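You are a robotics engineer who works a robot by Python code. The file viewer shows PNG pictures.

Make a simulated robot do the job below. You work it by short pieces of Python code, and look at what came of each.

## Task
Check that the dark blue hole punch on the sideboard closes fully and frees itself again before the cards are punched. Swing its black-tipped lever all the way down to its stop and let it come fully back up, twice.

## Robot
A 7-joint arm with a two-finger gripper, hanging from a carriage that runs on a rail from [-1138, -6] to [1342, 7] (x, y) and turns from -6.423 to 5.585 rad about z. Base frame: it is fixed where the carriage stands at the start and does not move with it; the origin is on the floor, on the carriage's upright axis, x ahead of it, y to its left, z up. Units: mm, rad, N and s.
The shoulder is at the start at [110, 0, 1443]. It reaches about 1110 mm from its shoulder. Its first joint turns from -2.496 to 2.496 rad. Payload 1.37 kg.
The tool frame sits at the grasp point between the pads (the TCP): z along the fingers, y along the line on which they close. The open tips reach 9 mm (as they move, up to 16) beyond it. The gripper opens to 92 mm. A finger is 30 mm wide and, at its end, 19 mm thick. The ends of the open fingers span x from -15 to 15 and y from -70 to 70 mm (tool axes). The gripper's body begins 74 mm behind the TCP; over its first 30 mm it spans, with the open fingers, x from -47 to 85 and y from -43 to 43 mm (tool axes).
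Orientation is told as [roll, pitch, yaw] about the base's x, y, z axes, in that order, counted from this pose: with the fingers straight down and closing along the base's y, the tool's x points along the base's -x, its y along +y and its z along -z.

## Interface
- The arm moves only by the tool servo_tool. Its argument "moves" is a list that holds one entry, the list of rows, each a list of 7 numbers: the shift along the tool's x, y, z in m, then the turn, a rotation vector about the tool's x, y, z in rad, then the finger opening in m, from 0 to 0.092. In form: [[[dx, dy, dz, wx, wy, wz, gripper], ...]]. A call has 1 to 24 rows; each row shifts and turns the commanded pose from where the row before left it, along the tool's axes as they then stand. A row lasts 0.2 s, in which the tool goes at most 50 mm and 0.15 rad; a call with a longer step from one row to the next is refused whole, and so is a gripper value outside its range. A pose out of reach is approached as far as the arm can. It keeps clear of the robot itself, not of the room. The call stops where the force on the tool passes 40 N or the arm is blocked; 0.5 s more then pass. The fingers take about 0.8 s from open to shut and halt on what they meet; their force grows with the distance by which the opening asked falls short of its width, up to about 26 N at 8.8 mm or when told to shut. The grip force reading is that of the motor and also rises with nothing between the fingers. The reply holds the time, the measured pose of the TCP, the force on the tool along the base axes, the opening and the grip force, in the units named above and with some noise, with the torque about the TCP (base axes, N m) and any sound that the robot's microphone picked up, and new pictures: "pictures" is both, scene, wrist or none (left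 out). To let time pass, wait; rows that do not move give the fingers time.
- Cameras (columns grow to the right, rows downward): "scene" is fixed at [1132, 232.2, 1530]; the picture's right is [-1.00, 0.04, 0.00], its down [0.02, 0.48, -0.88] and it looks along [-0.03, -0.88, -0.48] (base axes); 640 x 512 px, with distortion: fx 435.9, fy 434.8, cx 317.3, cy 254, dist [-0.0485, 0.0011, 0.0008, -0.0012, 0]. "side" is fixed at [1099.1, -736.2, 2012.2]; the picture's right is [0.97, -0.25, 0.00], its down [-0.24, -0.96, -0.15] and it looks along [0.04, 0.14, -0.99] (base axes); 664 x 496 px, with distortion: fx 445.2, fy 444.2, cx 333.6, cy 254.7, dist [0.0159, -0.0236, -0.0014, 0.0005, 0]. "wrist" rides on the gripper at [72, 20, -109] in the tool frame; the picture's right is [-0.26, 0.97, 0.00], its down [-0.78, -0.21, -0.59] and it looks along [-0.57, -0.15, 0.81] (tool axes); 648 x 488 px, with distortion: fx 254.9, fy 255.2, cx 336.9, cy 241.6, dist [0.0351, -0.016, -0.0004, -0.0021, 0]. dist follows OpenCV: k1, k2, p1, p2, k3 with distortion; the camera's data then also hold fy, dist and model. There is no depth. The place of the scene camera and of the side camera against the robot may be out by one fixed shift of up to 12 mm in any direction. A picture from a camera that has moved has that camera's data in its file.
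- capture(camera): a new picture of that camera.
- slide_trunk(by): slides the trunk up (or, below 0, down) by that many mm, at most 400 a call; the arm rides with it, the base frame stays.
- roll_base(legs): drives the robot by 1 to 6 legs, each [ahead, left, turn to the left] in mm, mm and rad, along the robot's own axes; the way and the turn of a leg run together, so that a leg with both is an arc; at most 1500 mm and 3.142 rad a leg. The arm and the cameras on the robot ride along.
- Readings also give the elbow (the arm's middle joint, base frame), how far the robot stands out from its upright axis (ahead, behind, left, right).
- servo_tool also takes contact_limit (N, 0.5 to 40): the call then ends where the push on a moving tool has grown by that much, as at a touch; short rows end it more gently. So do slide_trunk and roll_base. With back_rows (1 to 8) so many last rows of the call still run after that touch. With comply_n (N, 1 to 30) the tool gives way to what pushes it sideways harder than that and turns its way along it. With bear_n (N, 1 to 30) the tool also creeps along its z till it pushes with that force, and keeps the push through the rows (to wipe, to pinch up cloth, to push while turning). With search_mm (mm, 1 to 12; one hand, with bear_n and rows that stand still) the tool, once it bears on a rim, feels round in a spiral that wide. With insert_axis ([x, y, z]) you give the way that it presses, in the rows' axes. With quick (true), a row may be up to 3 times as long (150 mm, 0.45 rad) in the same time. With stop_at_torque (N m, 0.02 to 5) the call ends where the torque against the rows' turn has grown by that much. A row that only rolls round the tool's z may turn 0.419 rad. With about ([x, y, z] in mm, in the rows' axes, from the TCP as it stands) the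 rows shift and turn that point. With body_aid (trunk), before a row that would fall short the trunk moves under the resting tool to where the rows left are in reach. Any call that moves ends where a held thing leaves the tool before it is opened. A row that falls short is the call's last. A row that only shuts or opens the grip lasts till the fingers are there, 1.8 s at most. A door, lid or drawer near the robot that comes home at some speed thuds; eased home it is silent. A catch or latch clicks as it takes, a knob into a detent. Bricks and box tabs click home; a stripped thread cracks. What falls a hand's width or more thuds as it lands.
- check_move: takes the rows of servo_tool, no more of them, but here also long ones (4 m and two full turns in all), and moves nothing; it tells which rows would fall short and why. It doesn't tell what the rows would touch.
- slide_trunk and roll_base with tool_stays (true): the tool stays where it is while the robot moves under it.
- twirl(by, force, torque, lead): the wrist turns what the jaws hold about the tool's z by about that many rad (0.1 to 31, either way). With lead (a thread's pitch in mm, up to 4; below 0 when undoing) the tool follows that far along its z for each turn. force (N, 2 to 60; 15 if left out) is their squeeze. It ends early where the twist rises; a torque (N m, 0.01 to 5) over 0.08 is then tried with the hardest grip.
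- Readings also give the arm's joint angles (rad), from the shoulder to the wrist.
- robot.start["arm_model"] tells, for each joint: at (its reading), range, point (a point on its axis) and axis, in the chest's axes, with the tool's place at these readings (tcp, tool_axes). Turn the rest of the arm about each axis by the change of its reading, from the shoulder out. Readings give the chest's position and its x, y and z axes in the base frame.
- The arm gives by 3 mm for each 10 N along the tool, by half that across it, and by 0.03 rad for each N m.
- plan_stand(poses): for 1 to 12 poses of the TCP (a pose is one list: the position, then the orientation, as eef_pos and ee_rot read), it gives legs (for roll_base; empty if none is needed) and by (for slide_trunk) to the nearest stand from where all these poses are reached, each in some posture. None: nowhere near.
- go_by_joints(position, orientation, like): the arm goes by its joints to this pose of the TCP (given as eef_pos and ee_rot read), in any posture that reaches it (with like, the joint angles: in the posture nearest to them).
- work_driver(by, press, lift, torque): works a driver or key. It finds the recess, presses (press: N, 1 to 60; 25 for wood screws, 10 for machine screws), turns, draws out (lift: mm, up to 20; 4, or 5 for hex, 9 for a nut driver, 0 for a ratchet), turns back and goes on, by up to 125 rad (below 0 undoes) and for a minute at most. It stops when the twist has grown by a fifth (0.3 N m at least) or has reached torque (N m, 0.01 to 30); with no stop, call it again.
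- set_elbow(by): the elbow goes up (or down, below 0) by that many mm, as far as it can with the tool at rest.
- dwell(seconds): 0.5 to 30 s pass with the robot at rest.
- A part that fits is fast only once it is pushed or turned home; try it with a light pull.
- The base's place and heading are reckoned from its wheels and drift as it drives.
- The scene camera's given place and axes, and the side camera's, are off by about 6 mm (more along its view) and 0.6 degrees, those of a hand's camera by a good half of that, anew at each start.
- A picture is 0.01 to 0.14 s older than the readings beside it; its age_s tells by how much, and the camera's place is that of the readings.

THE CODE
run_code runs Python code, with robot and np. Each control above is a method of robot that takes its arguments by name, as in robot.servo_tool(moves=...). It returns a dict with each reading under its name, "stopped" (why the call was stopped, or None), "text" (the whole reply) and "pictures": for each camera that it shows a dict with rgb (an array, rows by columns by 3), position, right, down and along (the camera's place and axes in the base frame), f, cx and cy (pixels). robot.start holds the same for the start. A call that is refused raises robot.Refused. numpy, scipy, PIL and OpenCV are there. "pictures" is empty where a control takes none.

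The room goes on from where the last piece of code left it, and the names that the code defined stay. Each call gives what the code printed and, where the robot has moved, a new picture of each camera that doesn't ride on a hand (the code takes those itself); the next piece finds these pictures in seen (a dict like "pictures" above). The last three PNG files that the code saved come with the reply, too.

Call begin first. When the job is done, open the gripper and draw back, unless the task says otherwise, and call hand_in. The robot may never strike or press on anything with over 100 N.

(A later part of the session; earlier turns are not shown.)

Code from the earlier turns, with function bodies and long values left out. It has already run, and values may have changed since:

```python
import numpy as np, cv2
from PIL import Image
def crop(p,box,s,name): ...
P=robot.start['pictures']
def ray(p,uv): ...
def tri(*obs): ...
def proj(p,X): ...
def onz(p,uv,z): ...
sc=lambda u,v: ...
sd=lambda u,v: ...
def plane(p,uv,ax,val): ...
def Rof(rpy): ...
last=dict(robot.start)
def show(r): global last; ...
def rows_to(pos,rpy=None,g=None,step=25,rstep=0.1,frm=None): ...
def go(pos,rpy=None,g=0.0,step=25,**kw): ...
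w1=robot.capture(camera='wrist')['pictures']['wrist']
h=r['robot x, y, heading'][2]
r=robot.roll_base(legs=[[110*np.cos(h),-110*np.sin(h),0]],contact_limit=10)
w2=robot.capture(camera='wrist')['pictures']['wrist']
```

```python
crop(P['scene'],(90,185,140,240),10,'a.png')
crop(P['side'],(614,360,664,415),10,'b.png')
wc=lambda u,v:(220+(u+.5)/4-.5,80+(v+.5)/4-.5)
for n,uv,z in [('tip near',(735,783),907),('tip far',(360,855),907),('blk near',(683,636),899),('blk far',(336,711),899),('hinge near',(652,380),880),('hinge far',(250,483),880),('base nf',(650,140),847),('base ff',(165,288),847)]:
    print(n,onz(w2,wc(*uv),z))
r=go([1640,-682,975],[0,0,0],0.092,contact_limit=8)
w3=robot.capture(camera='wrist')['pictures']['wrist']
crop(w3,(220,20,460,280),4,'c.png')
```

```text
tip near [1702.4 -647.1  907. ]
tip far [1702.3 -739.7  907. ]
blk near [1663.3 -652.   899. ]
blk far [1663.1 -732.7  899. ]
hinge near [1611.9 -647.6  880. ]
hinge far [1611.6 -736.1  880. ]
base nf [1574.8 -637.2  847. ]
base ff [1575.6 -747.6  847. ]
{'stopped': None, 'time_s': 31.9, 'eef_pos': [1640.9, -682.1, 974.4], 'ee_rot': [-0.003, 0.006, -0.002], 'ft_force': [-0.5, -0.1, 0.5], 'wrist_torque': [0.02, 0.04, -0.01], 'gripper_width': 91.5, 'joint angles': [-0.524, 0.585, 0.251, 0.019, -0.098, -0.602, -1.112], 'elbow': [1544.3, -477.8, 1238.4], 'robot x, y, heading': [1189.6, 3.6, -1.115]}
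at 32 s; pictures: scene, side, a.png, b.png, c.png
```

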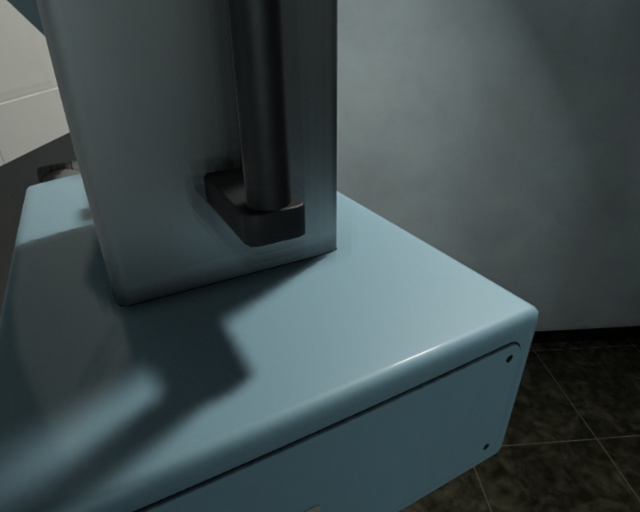

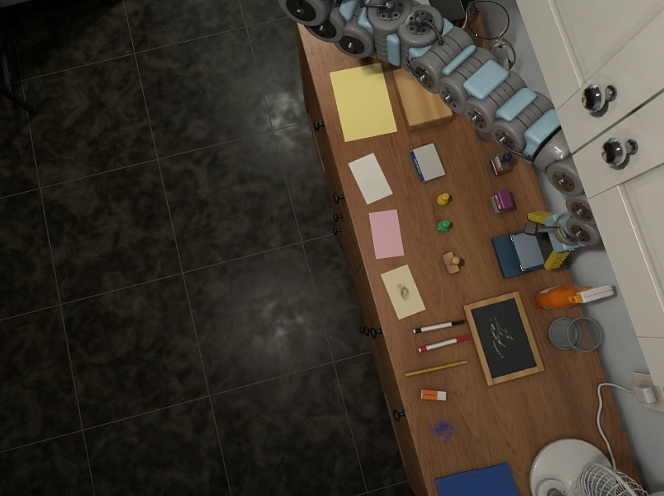

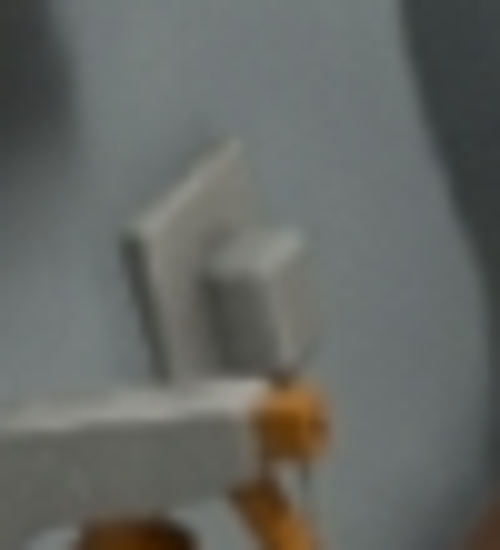

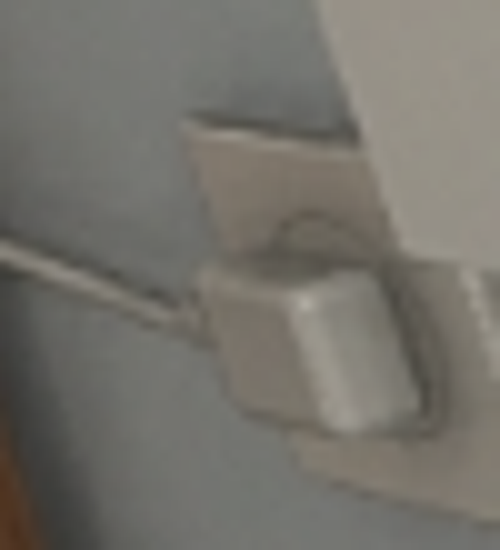

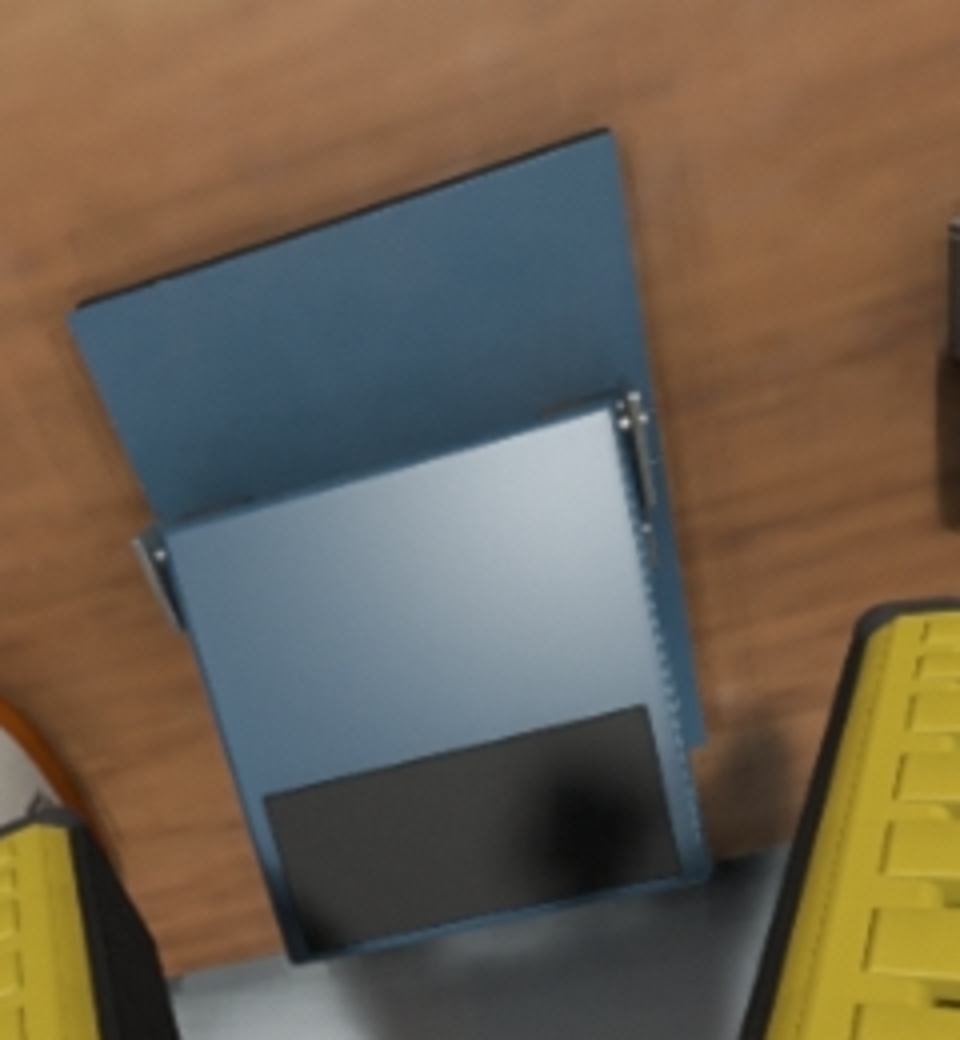

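```python
wc3=lambda u,v:(220+(u+.5)/4-.5,20+(v+.5)/4-.5)
for n,a,b,z in [('tip near',(735,783),(712,880),907),('tip far',(360,855),(293,965),907),('blk near',(683,636),(646,704),899),('blk far',(336,711),(264,797),899),('hinge near',(652,380),(610,405),880),('hinge far',(250,483),(165,535),880),('base nf',(650,140),(611,135),847),('base ff',(165,288),(70,315),847)]:
    print(n,tri((w2,wc(*a)),(w3,wc3(*b))),onz(w3,wc3(*b),z))
print('plug',tri((P['scene'],(90+26.0,185+26.5)),(P['side'],(614+29.5,360+29.5))))
print('plug back',tri((P['scene'],(90+20.5,185+26.0)),(P['side'],(614+36.5,360+26.5))))
print('back edge',onz(w3,wc3(780,848),838),onz(w3,wc3(175,978),838))
```

```text
tip near (array([1703.7, -646.6,  905.8]), [0.4, 0.4]) [1702.8 -646.3  907. ]
tip far (array([1699.2, -738.4,  910.1]), [0.1, 0.1]) [1701.6 -739.9  907. ]
blk near (array([1663. , -652.3,  899.3]), [0.3, 0.3]) [1663.2 -652.5  899. ]
blk far (array([1663.6, -733. ,  898.4]), [0.0, 0.0]) [1663.3 -732.8  899. ]
hinge near (array([1613.7, -647.6,  875.7]), [0.3, 0.3]) [1612.8 -648.1  880. ]
hinge far (array([1614.3, -738.4,  873.8]), [0.0, 0.0]) [1612.9 -736.1  880. ]
base nf (array([1575.6, -636.9,  843.4]), [0.1, 0.1]) [1575.5 -637.4  847. ]
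base ff (array([1575.5, -747.4,  847.4]), [0.0, 0.0]) [1575.5 -747.6  847. ]
plug (array([ 1718.8, -1049.3,   999.2]), [3.0, 3.0])
plug back (array([ 1734.1, -1046.1,  1002.6]), [2.9, 2.9])
back edge [1749.2 -620.   838. ] [1749.  -808.5  838. ]
at 32 s; pictures: none, as the robot has not moved
```

```python
r=robot.servo_tool(moves=[[[0,0,0,0,0,0,0.0]]]);show(r)
A=-0.35
rows=rows_to([1686,-693,940],[0,A,0],0)
print(robot.check_move(moves=[rows+rows_to([1696,-693,870],[0,A,0],0,frm={'eef_pos':[1686,-693,940],'ee_rot':[0,A,0]})])['text'])
r=go([1650,-693,965],[0,A,0],0.0,contact_limit=8)
r=go([1686,-693,945],[0,A,0],0.0,contact_limit=8)
w4=robot.capture(camera='wrist')['pictures']['wrist']
Image.fromarray(w4['rgb']).save('c.png')
crop(w4,(220,60,460,320),4,'a.png')
```

```text
{'stopped': None, 'time_s': 32.9, 'eef_pos': [1640.8, -682.2, 974.4], 'ee_rot': [0.004, 0.004, -0.001], 'ft_force': [0.0, 0.1, -0.5], 'wrist_torque': [0.01, 0.02, -0.01], 'gripper_width': 0.0, 'joint angles': [-0.501, 0.588, 0.237, 0.014, -0.093, -0.602, -1.105], 'elbow': [1540.0, -479.9, 1238.2], 'robot x, y, heading': [1189.6, 3.6, -1.115]}
every row is in reach
{'stopped': None, 'time_s': 34.4, 'eef_pos': [1648.5, -693.1, 963.7], 'ee_rot': [-0.003, -0.355, 0.001], 'ft_force': [-0.3, -0.6, 0.1], 'wrist_torque': [0.02, -0.04, -0.03], 'gripper_width': 0.0, 'joint angles': [-0.714, 0.571, 0.468, 0.028, 0.234, -0.559, -1.304], 'elbow': [1496.2, -473.3, 1212.6], 'robot x, y, heading': [1189.6, 3.6, -1.115]}
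{'stopped': None, 'time_s': 36.5, 'eef_pos': [1686.0, -693.1, 945.8], 'ee_rot': [-0.002, -0.344, -0.002], 'ft_force': [0.5, -0.7, 0.1], 'wrist_torque': [0.02, 0.0, 0.01], 'gripper_width': 0.0, 'joint angles': [-0.62, 0.571, 0.372, 0.012, 0.229, -0.536, -1.222], 'elbow': [1511.1, -478.9, 1201.6], 'robot x, y, heading': [1189.7, 3.6, -1.115]}
at 37 s; pictures: scene, side, c.png, a.png
```

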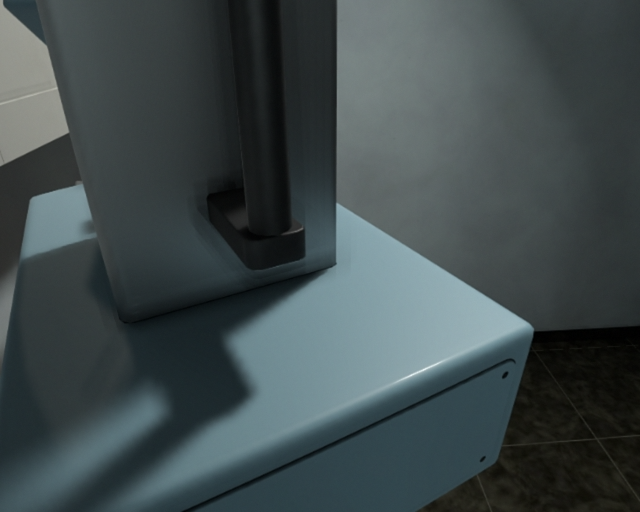

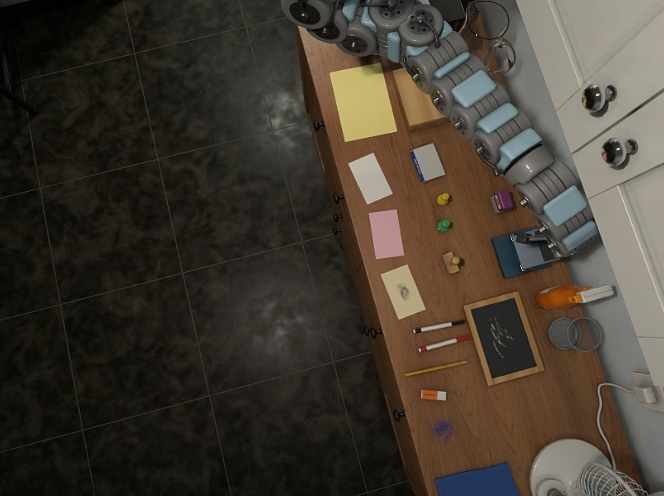

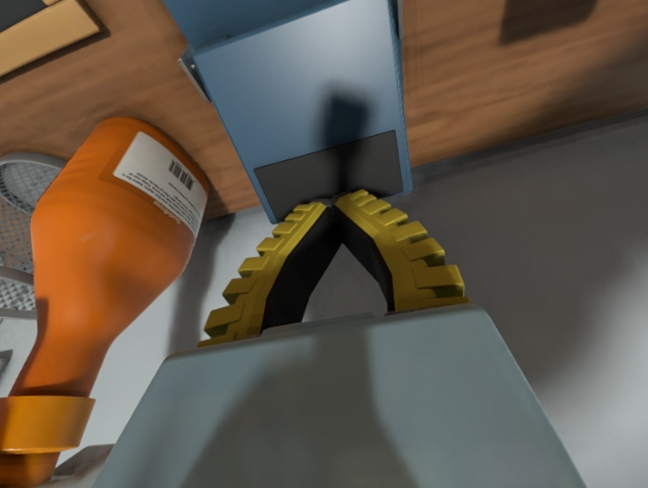

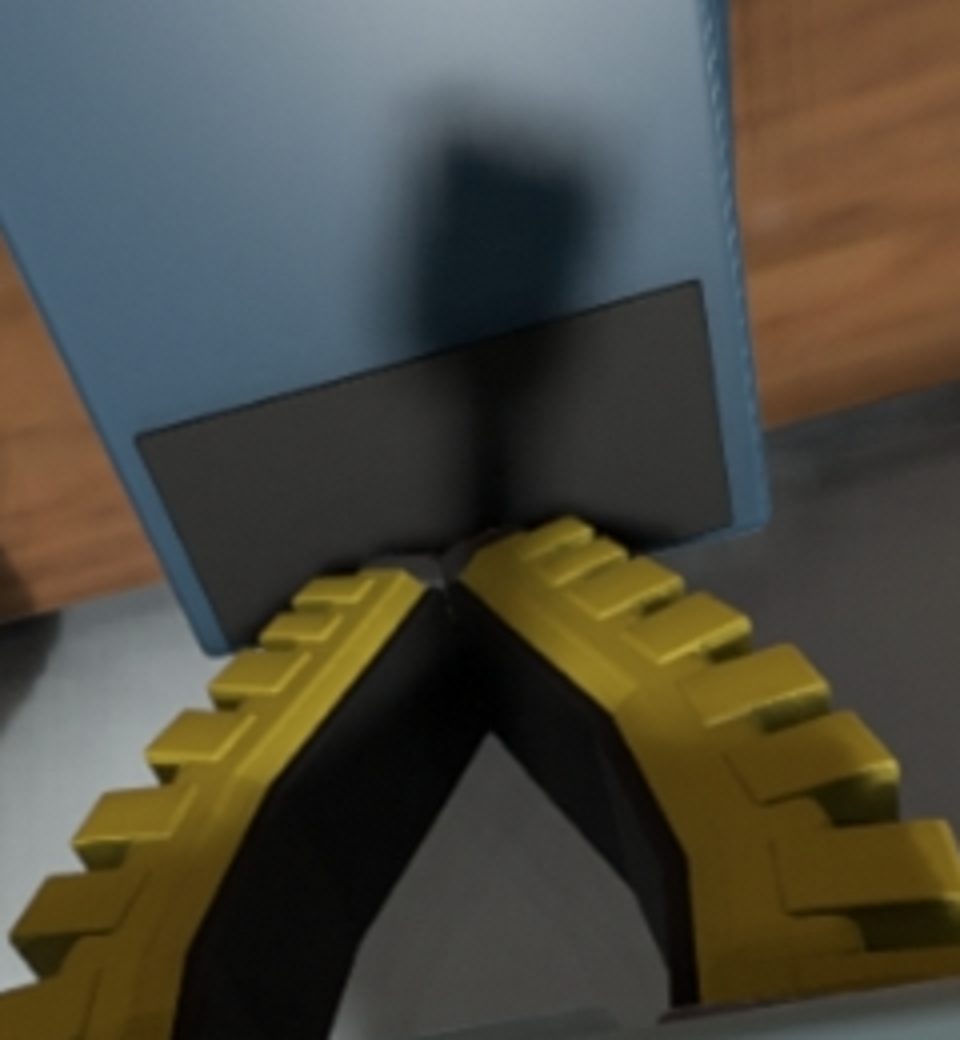

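```python
wc4=lambda u,v:(220+(u+.5)/4-.5,60+(v+.5)/4-.5)
for n,a,b,c in [('tip near',(735,783),(712,880),(770,526)),('tip far',(360,855),(293,965),(207,657)),('blk near',(683,636),(646,704),(698,280)),('blk far',(336,711),(264,797),(136,437))]:
    print(n,tri((w2,wc(*a)),(w3,wc3(*b)),(w4,wc4(*c))))
o,d=ray(w4,wc4(440,548));R=Rof(last['ee_rot']);ot=R.T@(o-last['eef_pos']);dt=R.T@d
print('tip edge tool',ot+dt*(15-ot[0])/dt[0], ot+dt*(0-ot[1])/dt[1])
print(robot.dwell(seconds=0.6)['ft_force'])
r=go([1686,-693,930],[0,A,0],0.0,step=5,contact_limit=2)
w5=robot.capture(camera='wrist')['pictures']['wrist']
Image.fromarray(w5['rgb']).save('c.png')
```

```text
tip near (array([1690.7, -648. ,  921.9]), [2.4, 0.6, 1.9])
tip far (array([1690.1, -733.1,  922. ]), [2.1, 0.2, 2.0])
blk near (array([1660.2, -652.7,  906.3]), [2.0, 0.7, 2.6])
blk far (array([1661.1, -730.5,  904.9]), [2.0, 0.8, 2.8])
tip edge tool [15.          1.30786979 13.84668911] [11.1484211   0.         22.13641832]
[-0.6, 0.9, -0.3]
{'stopped': "stopped in row 4: the force on the tool changed by as much as was asked; the commanded pose now lies on the row's line, as far along as the tool got", 'time_s': 38.5, 'eef_pos': [1686.8, -692.6, 934.5], 'ee_rot': [-0.004, -0.352, 0.001], 'ft_force': [-1.3, -0.4, 1.4], 'wrist_torque': [-0.03, 0.0, 0.03], 'gripper_width': 0.0, 'joint angles': [-0.616, 0.567, 0.372, 0.005, 0.243, -0.524, -1.232], 'elbow': [1509.0, -483.6, 1196.9], 'robot x, y, heading': [1189.6, 3.6, -1.115]}
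at 39 s; pictures: scene, side, c.png
```

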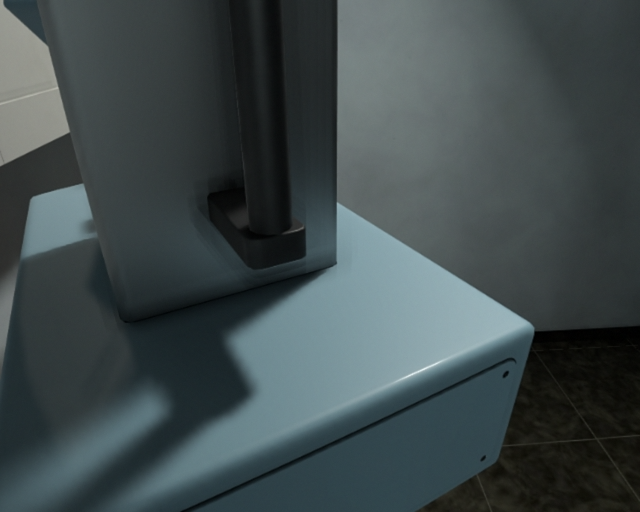

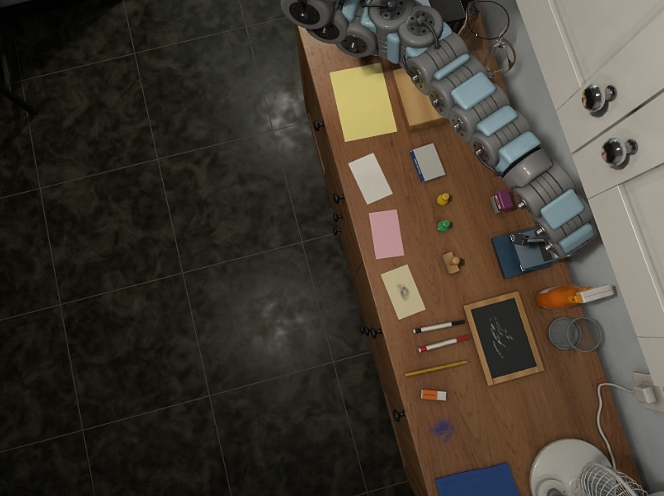

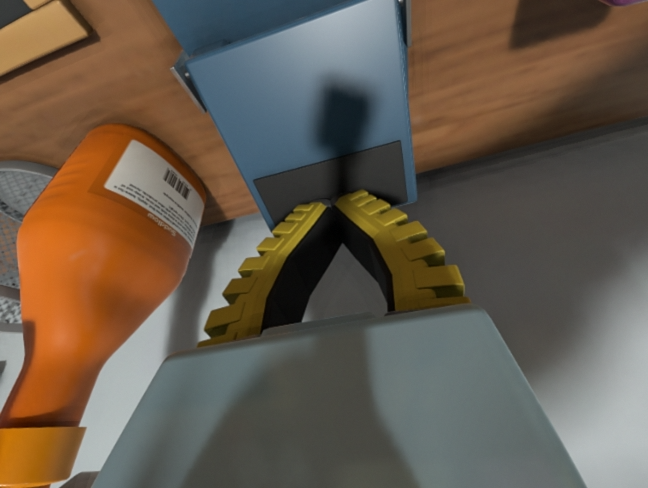

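```python
Rt=Rof([0,A,0]);log=[];pics=[]
def step(d,pic=True,still=3):
    global last
    row=[*(Rt.T@np.array(d,float)/1000),0,0,0,0.0]
    r=robot.servo_tool(moves=[[[float(x) for x in row]]+[[0,0,0,0,0,0,0.0]]*still],**({'pictures':'wrist'} if pic else {}))
    last=r
    extra=[l for l in r['text'].split('\n') if not any(l.startswith(k) for k in('time_s','eef_pos','ee_rot','ft_force','wrist_torque','gripper_width','grip_force','joint','elbow','trunk','robot x','stands','chest'))]
    print(r['time_s'],r['eef_pos'],r['ee_rot'],r['ft_force'],r['wrist_torque'],r['stopped'],extra)
    log.append((r['eef_pos'],r['ft_force']))
    if pic: pics.append(r['pictures']['wrist'])
    return r
for i in range(8):
    r=step([0.6,0,-2])
    if r['stopped'] or np.linalg.norm(r['ft_force'])>20: break
Image.fromarray(pics[-1]['rgb']).save('c.png')
```

```text
39.4 [1687.2, -693.1, 934.0] [-0.004, -0.352, 0.001] [-0.6, -1.8, 1.1] [-0.05, 0.0, 0.03] None ['mean force: [-1.18, -0.95, 1.92]']
40.3 [1688.4, -692.9, 932.2] [-0.004, -0.352, 0.001] [0.5, 0.1, 2.8] [0.0, -0.01, -0.01] None ['mean force: [-1.14, 0.47, 1.97]']
41.2 [1689.0, -692.3, 928.9] [-0.002, -0.352, 0.001] [0.4, -0.1, 2.2] [0.0, 0.04, -0.02] None ['mean force: [-0.55, 0.63, 2.39]']
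42.1 [1689.4, -692.2, 928.0] [-0.002, -0.352, 0.001] [0.3, 0.5, 3.3] [-0.04, 0.01, -0.02] None ['mean force: [-0.1, 0.68, 2.88]']
43.0 [1689.8, -693.5, 926.2] [-0.002, -0.352, 0.001] [0.1, 0.8, 3.5] [-0.01, 0.06, -0.01] None ['mean force: [0.15, 0.65, 3.12]']
43.9 [1691.0, -692.8, 924.9] [-0.002, -0.352, 0.001] [0.1, 1.2, 2.7] [0.06, 0.05, 0.0] None ['mean force: [-0.47, 0.44, 3.36]']
44.8 [1690.6, -692.9, 922.5] [-0.002, -0.352, 0.001] [-0.5, 0.1, 3.9] [0.02, 0.04, -0.01] None ['mean force: [-0.47, 0.1, 3.46]']
45.7 [1691.8, -692.4, 921.0] [-0.002, -0.352, 0.003] [0.3, 0.4, 2.7] [0.01, 0.01, 0.02] None ['mean force: [-0.16, 0.21, 3.78]']
at 46 s; pictures: scene, side, c.png
```

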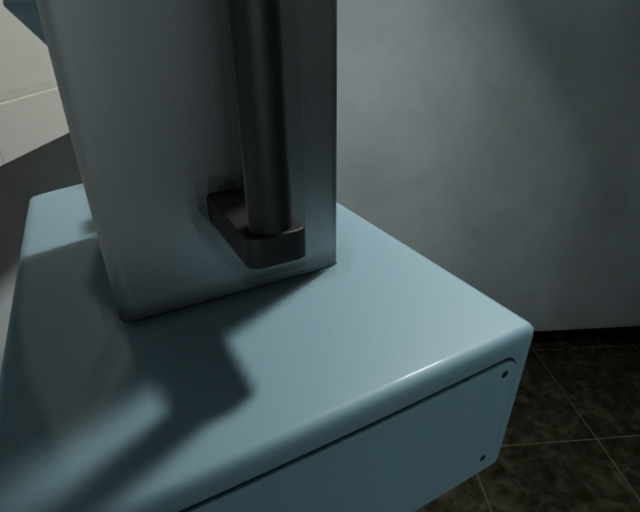

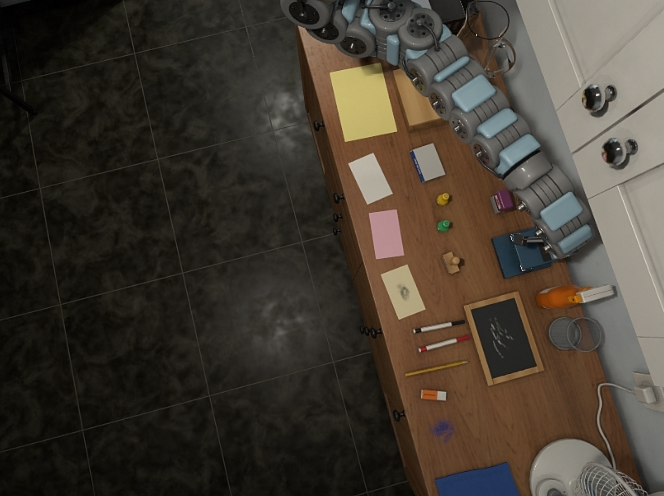

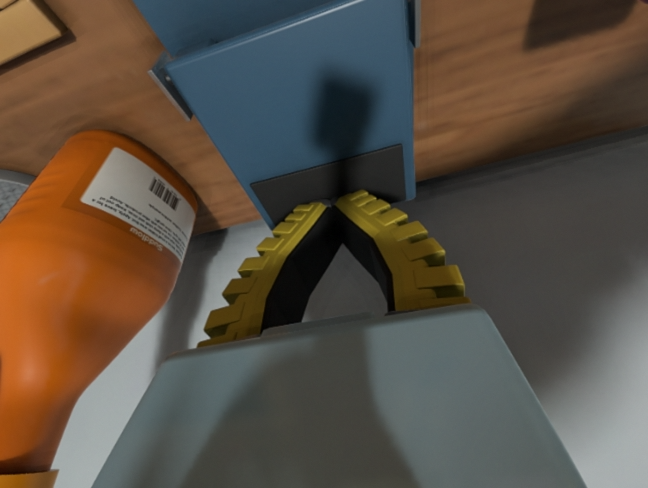

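```python
for i in range(14):
    r=step([0.4 if i<5 else 0.15,0,-2])
    if r['stopped'] or np.linalg.norm(r['ft_force'])>12: break
Image.fromarray(pics[-1]['rgb']).save('c.png')
```

```text
46.6 [1692.2, -693.0, 920.0] [-0.002, -0.352, 0.001] [0.2, 1.0, 3.5] [0.01, 0.01, 0.0] None ['mean force: [0.15, 0.67, 4.06]']
47.5 [1692.0, -692.6, 917.2] [-0.002, -0.352, 0.001] [-0.1, -0.4, 4.7] [0.01, 0.03, -0.01] None ['mean force: [-0.45, 0.6, 4.11]']
48.4 [1692.5, -692.6, 915.2] [-0.002, -0.352, 0.001] [0.1, 1.6, 4.7] [0.04, 0.05, 0.02] None ['mean force: [-0.37, 0.68, 4.55]']
49.3 [1693.2, -692.7, 913.0] [-0.002, -0.352, 0.001] [-0.7, 1.4, 4.7] [0.0, 0.03, 0.01] None ['mean force: [-0.74, 0.85, 4.74]']
50.2 [1693.7, -692.8, 911.1] [-0.004, -0.352, 0.001] [-2.0, -0.7, 4.6] [-0.01, 0.04, 0.0] None ['mean force: [-1.18, -0.39, 4.95]']
51.1 [1693.1, -692.2, 908.8] [-0.002, -0.35, 0.001] [-1.3, 1.0, 5.3] [-0.01, 0.07, 0.01] None ['mean force: [-1.42, 1.74, 5.08]']
52.0 [1693.7, -691.8, 907.2] [-0.002, -0.35, -0.001] [-1.5, 1.9, 5.4] [0.04, 0.09, 0.0] None ['mean force: [-2.06, 1.23, 5.42]', 'heard: thud']
52.9 [1693.5, -693.2, 906.6] [-0.002, -0.35, -0.001] [-2.1, 2.4, 7.7] [0.03, 0.13, -0.01] None ['mean force: [-2.65, 2.55, 7.11]']
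53.8 [1693.5, -693.2, 906.4] [-0.004, -0.352, 0.001] [-1.5, 2.4, 11.3] [0.02, 0.13, -0.05] None ['mean force: [-2.19, 1.87, 10.79]']
54.7 [1693.7, -693.3, 906.1] [-0.004, -0.35, -0.001] [-4.2, 2.9, 12.7] [0.01, 0.16, -0.01] None ['mean force: [-3.85, 3.42, 13.37]']
at 55 s; pictures: scene, side, c.png
```

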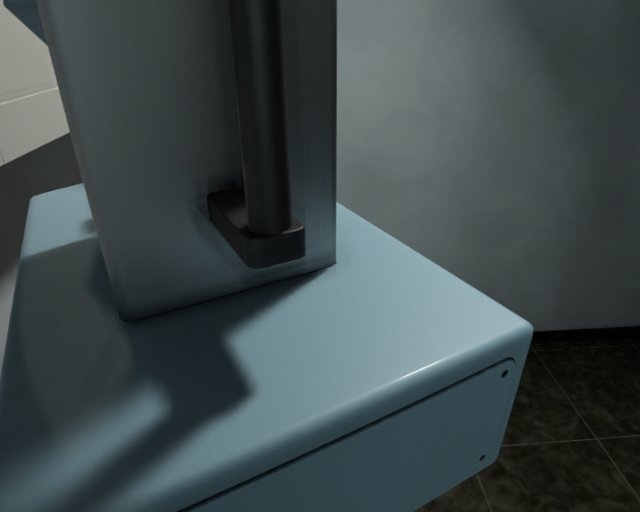

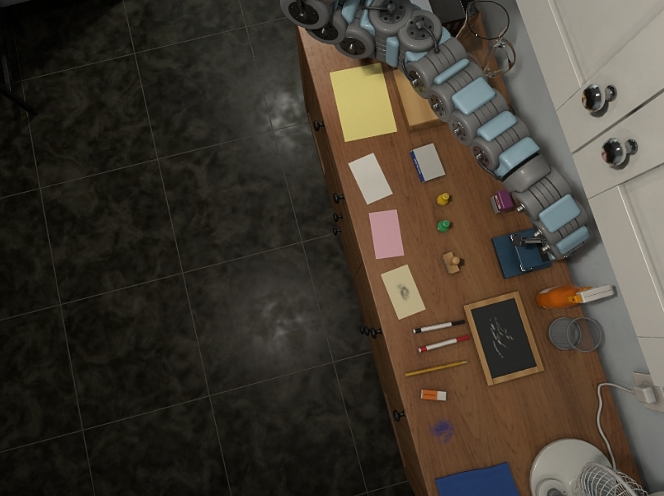

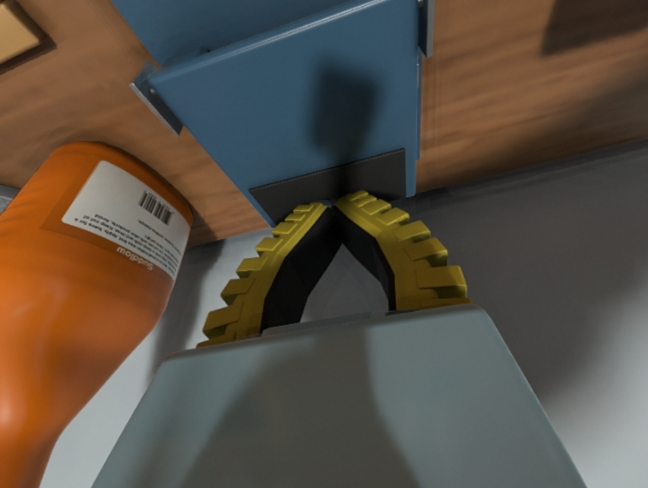

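```python
for i in range(3):
    r=step([-0.3,0.3,-2])
    if r['stopped'] or np.linalg.norm(r['ft_force'])>21: break
wd=pics[-1]
Image.fromarray(wd['rgb']).save('c.png')
crop(wd,(110,0,450,250),3,'a.png')
s=robot.capture(camera='side')['pictures']['side']
crop(s,(460,190,600,320),7,'b.png')
```

```text
55.6 [1694.3, -692.8, 906.2] [-0.004, -0.352, -0.001] [-2.9, 5.0, 17.0] [0.05, 0.13, -0.06] None ['mean force: [-3.73, 4.35, 17.56]']
56.5 [1694.4, -693.0, 905.9] [0.001, -0.353, -0.004] [-2.4, 3.6, 20.5] [0.01, 0.18, -0.03] None ['mean force: [-3.27, 3.83, 21.46]']
57.4 [1694.7, -693.4, 905.7] [0.0, -0.351, -0.005] [-2.9, 6.0, 26.3] [0.06, 0.19, -0.07] None ['mean force: [-3.75, 5.37, 25.87]']
at 57 s; pictures: scene, side, c.png, a.png, b.png
```

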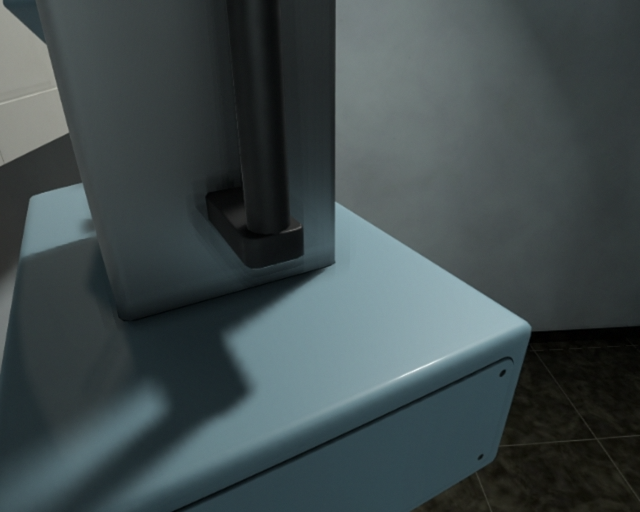

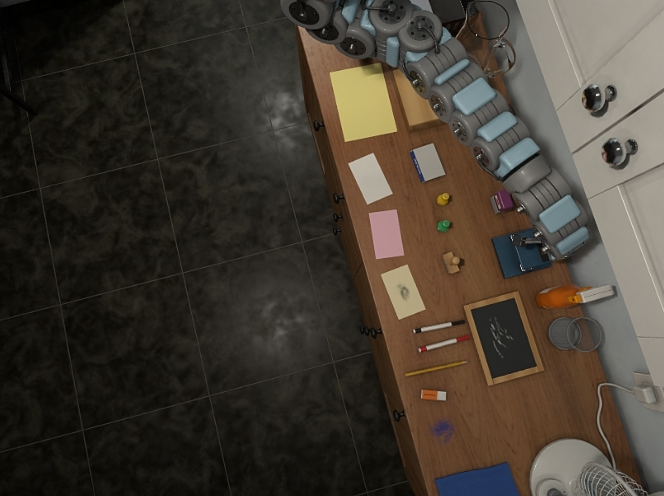

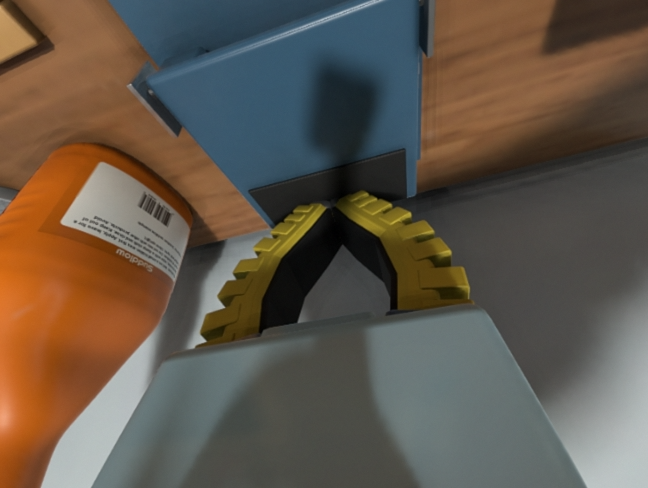

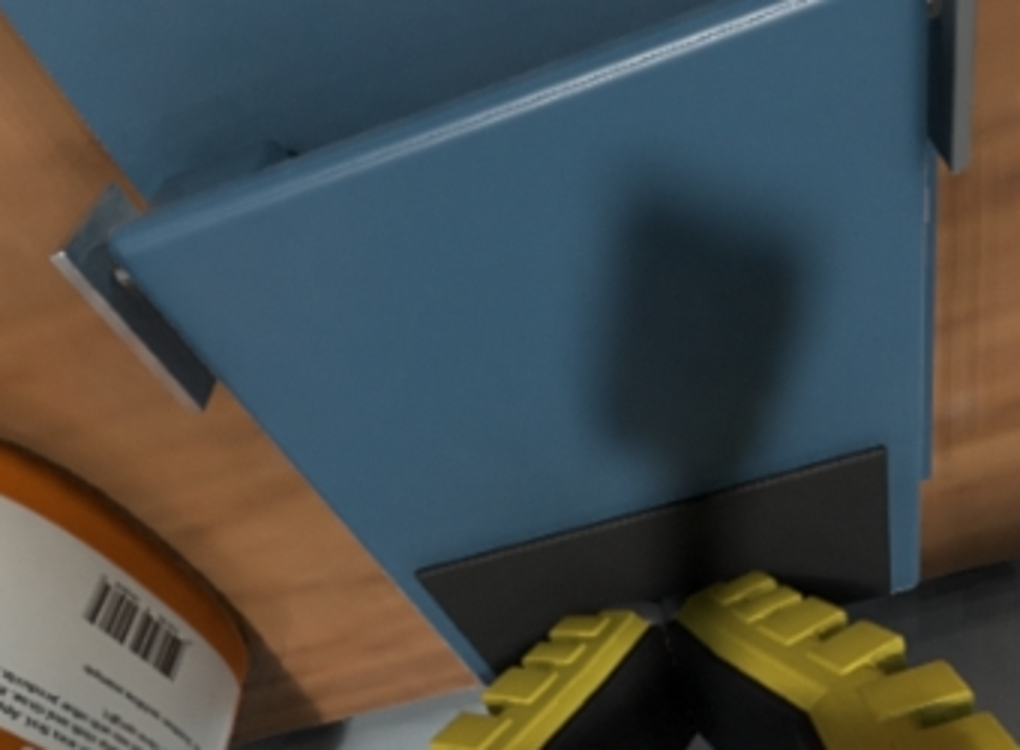

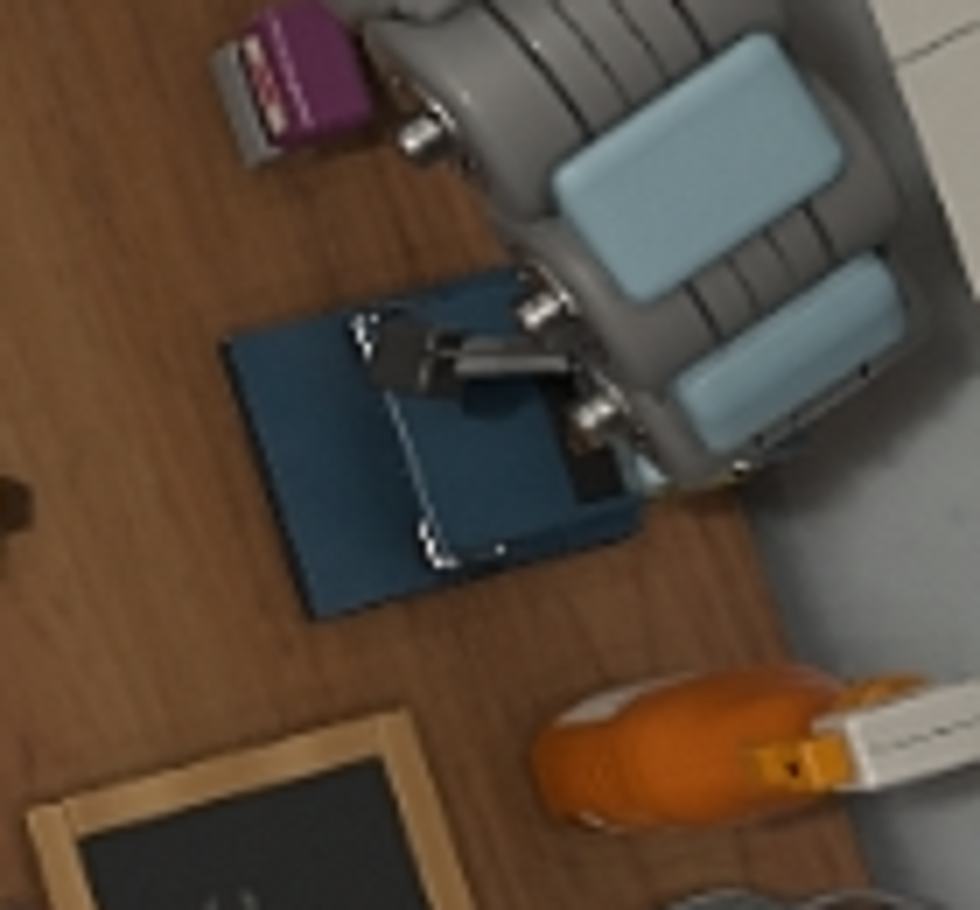

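```python
step([0.9,-0.9,-0+6]);step([-0.45,0,6])
for d in ([-0.3,0,4],[-1,0,5],[-1,0,5],[-1.6,0,5.3],[-1.6,0,5.3],[-1.6,0,5.4],[0,0,5],[0,0,6]): step(d)
print(robot.dwell(seconds=1.5)['text'])
wu=robot.capture(camera='wrist')['pictures']['wrist']
Image.fromarray(np.hstack([w4['rgb'],wu['rgb']])).save('c.png')
print(w4['position'],wu['position'])
s=robot.capture(camera='side')['pictures']['side']
crop(s,(460,190,600,320),7,'b.png')
```

```text
58.3 [1693.8, -693.9, 906.5] [0.005, -0.349, -0.006] [-4.8, 4.7, 17.7] [0.01, 0.16, -0.04] None ['mean force: [-4.3, 4.8, 16.69]']
59.2 [1694.6, -694.5, 907.8] [0.002, -0.351, -0.002] [0.1, -0.6, 6.0] [0.0, 0.06, 0.0] None ['mean force: [-0.66, 0.13, 5.62]']
60.1 [1694.3, -693.2, 912.1] [0.004, -0.351, -0.002] [-0.2, 0.2, 4.0] [-0.02, 0.03, 0.03] None ['mean force: [-0.72, -0.15, 5.31]']
61.0 [1693.0, -693.1, 917.0] [0.002, -0.353, -0.002] [0.3, -1.6, 4.3] [-0.01, 0.0, -0.01] None ['mean force: [0.39, -0.77, 4.15]']
61.9 [1691.1, -693.2, 921.6] [0.002, -0.353, 0.0] [0.9, -0.8, 3.5] [-0.05, 0.03, 0.01] None ['mean force: [0.62, -1.14, 4.1]']
62.8 [1690.9, -693.3, 926.9] [0.002, -0.353, -0.002] [-0.3, 0.0, 2.6] [-0.04, 0.01, 0.03] None ['mean force: [-0.36, 1.06, 2.98]']
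63.7 [1688.1, -693.1, 931.6] [0.002, -0.353, -0.002] [0.1, 0.5, 1.5] [0.03, 0.0, -0.01] None ['mean force: [-0.43, 0.93, 2.37]']
64.6 [1686.4, -693.2, 936.3] [0.002, -0.351, -0.002] [-0.9, 0.6, 1.8] [-0.03, 0.05, -0.01] None ['mean force: [-0.49, 0.31, 1.66]']
65.5 [1688.2, -692.0, 940.5] [0.002, -0.353, -0.002] [0.1, -0.8, -0.7] [0.02, -0.02, 0.0] None ['mean force: [-0.03, 0.25, 0.17]']
66.4 [1687.3, -692.9, 946.6] [0.002, -0.353, -0.002] [-0.7, 0.3, -0.2] [0.01, 0.0, 0.0] None ['mean force: [0.01, -0.32, 0.12]']
time_s: 67.9
eef_pos: [1687.3, -692.9, 946.5]
ee_rot: [0.002, -0.353, -0.002]
ft_force: [0.0, 0.1, 0.1]
mean force: [-0.06, -0.16, -0.06]
wrist_torque: [0.01, 0.03, 0.05]
gripper_width: 0.0
grip_force: 17.2
joint angles: [-0.606, 0.571, 0.365, 0.012, 0.241, -0.536, -1.218]
elbow: [1510.9, -481.9, 1203.0]
trunk travel left (down, up): [-153.0, 428.0]
robot x, y, heading: [1189.6, 3.6, -1.115]
stands out: [881.0, 140.0, 179.0, 126.0]
chest position: [1190.3, 5.9, 1236.0]
chest axes: [[0.4364, -0.8998, 0.0], [0.8998, 0.4364, 0.0], [0.0, 0.0, 1.0]]
[1582.  -672.1 1023.5] [1581.9 -673.3 1022.7]
at 68 s; pictures: scene, side, c.png, b.png
```

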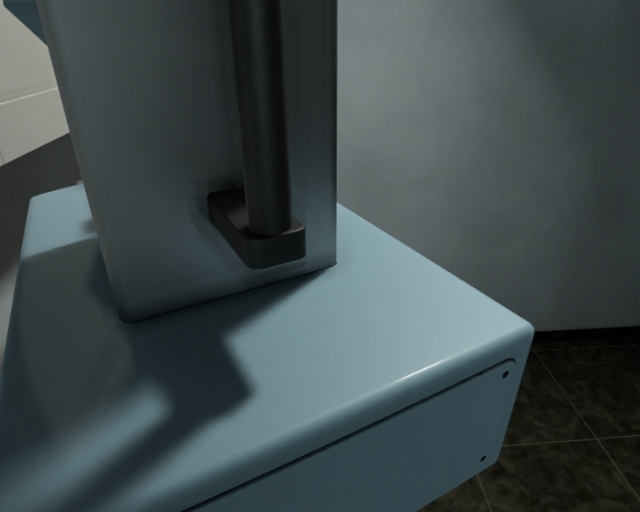

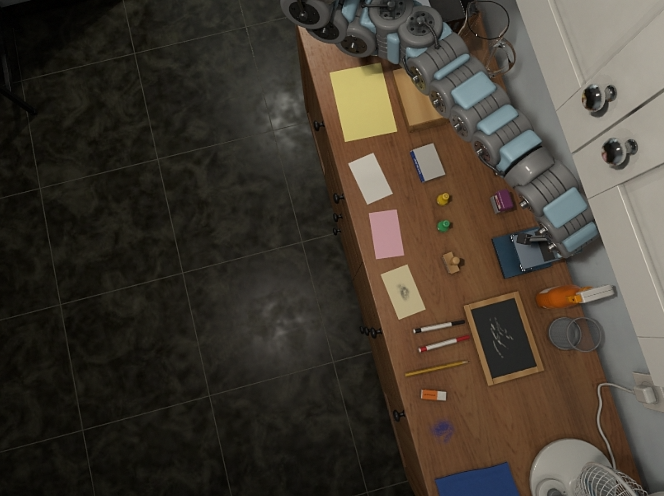

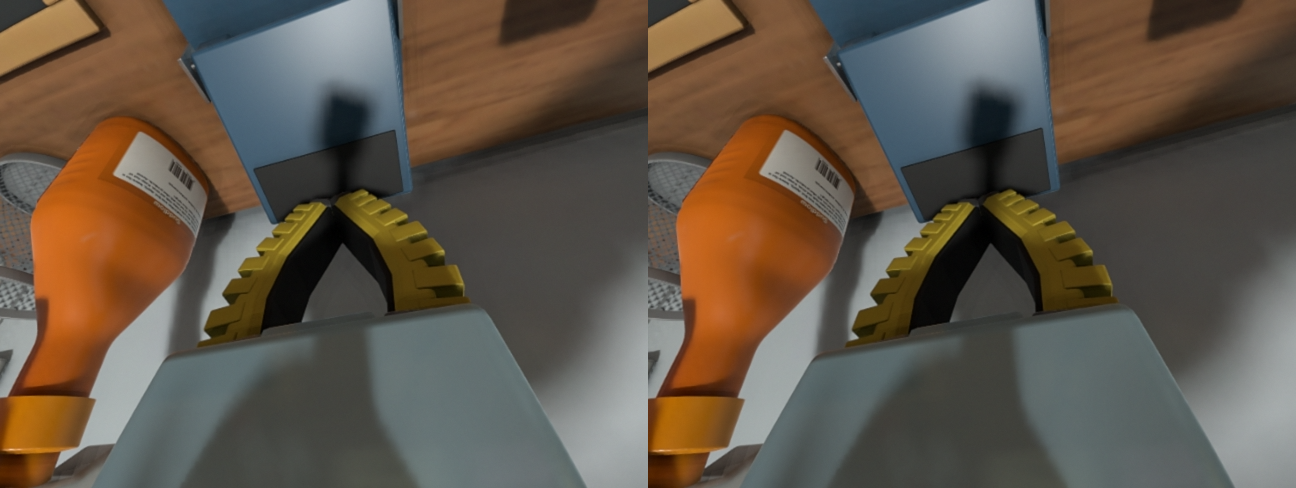

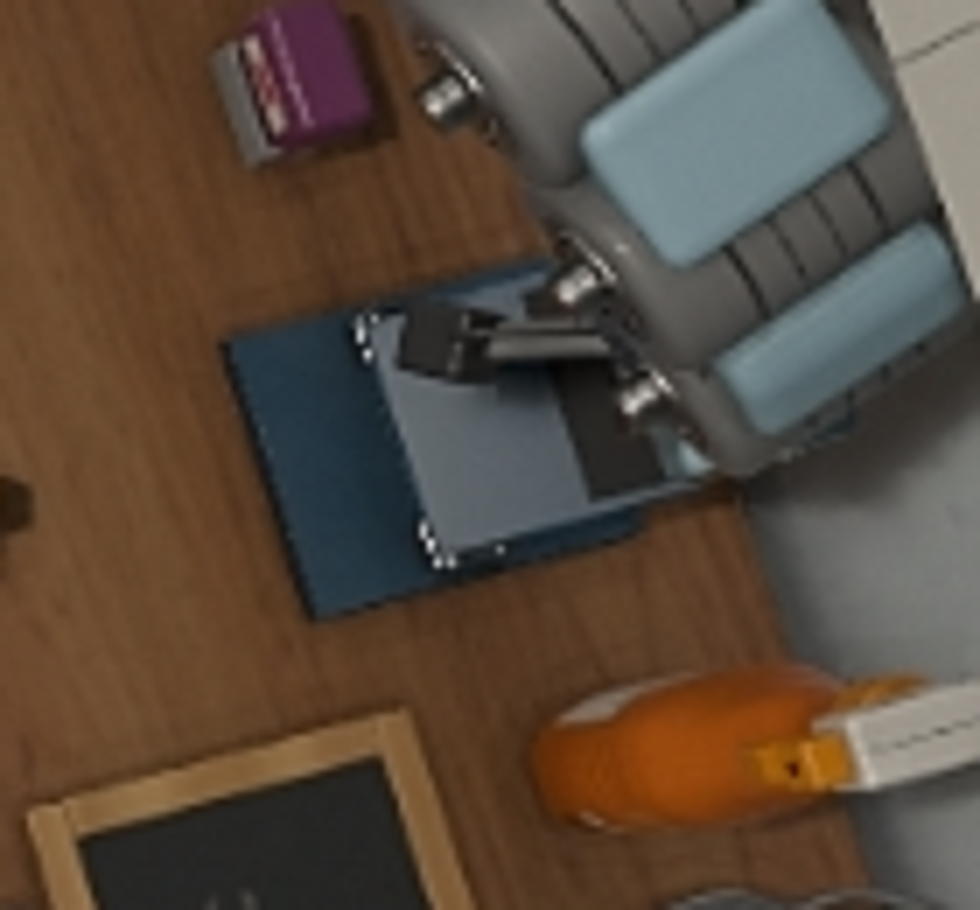

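```python
step([0,0,-6]);step([0,0,-5])
for d in ([1.6,0,-5.4],[1.6,0,-5.3],[1.6,0,-5.3],[1,0,-5],[1,0,-5]): r=step(d)
for i in range(8):
    r=step([0.1,0,-2])
    if r['stopped'] or np.linalg.norm(r['ft_force'])>17: break
n2=i+1
Image.fromarray(np.hstack([wd['rgb'],pics[-1]['rgb']])).save('c.png')
```

```text
68.8 [1687.4, -693.8, 940.5] [0.002, -0.353, -0.002] [-0.3, 0.0, 0.2] [0.03, 0.02, -0.01] None ['mean force: [0.1, 0.47, 0.12]']
69.7 [1687.4, -692.9, 936.2] [0.002, -0.353, -0.002] [0.0, 0.6, 1.9] [0.0, 0.01, -0.02] None ['mean force: [0.31, 0.11, 1.98]']
70.6 [1689.6, -692.8, 931.5] [0.001, -0.353, 0.0] [-0.5, -1.0, 2.6] [-0.01, -0.01, 0.01] None ['mean force: [-0.47, -1.09, 2.5]']
71.6 [1689.9, -692.9, 925.5] [0.002, -0.353, 0.0] [0.3, -0.5, 2.6] [-0.02, 0.03, -0.01] None ['mean force: [0.42, -0.43, 3.2]']
72.5 [1692.5, -692.6, 921.1] [0.004, -0.353, -0.002] [-0.2, -0.5, 3.9] [0.03, 0.08, 0.01] None ['mean force: [0.16, -0.66, 3.61]']
73.4 [1693.1, -692.3, 916.3] [0.004, -0.353, -0.002] [0.0, 0.7, 5.1] [-0.03, 0.03, -0.02] None ['mean force: [-0.15, -0.43, 4.26]']
74.3 [1692.5, -692.6, 911.8] [0.004, -0.351, -0.002] [-0.4, 0.5, 4.5] [0.0, 0.0, -0.02] None ['mean force: [-0.88, 0.0, 4.85]']
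75.2 [1694.3, -693.6, 910.7] [0.004, -0.351, -0.002] [-1.0, 0.0, 5.9] [-0.03, 0.03, 0.01] None ['mean force: [0.16, 0.23, 5.45]']
76.1 [1694.5, -693.8, 907.0] [0.004, -0.351, -0.002] [-0.5, 0.3, 6.1] [0.01, 0.02, 0.01] None ['mean force: [0.27, 0.12, 5.84]', 'heard: thud']
77.0 [1694.6, -693.8, 906.5] [0.004, -0.351, -0.002] [-1.7, 0.9, 8.0] [0.02, 0.04, -0.03] None ['mean force: [-0.03, 0.98, 6.72]']
77.9 [1694.6, -692.8, 905.8] [0.004, -0.351, -0.002] [-1.7, 3.8, 11.8] [-0.03, 0.09, -0.03] None ['mean force: [-1.62, 3.25, 12.45]']
78.8 [1694.7, -692.9, 905.4] [0.004, -0.351, -0.004] [-3.2, 5.2, 16.9] [0.01, 0.15, -0.09] None ['mean force: [-2.39, 4.97, 16.89]']
at 79 s; pictures: scene, side, c.png
```

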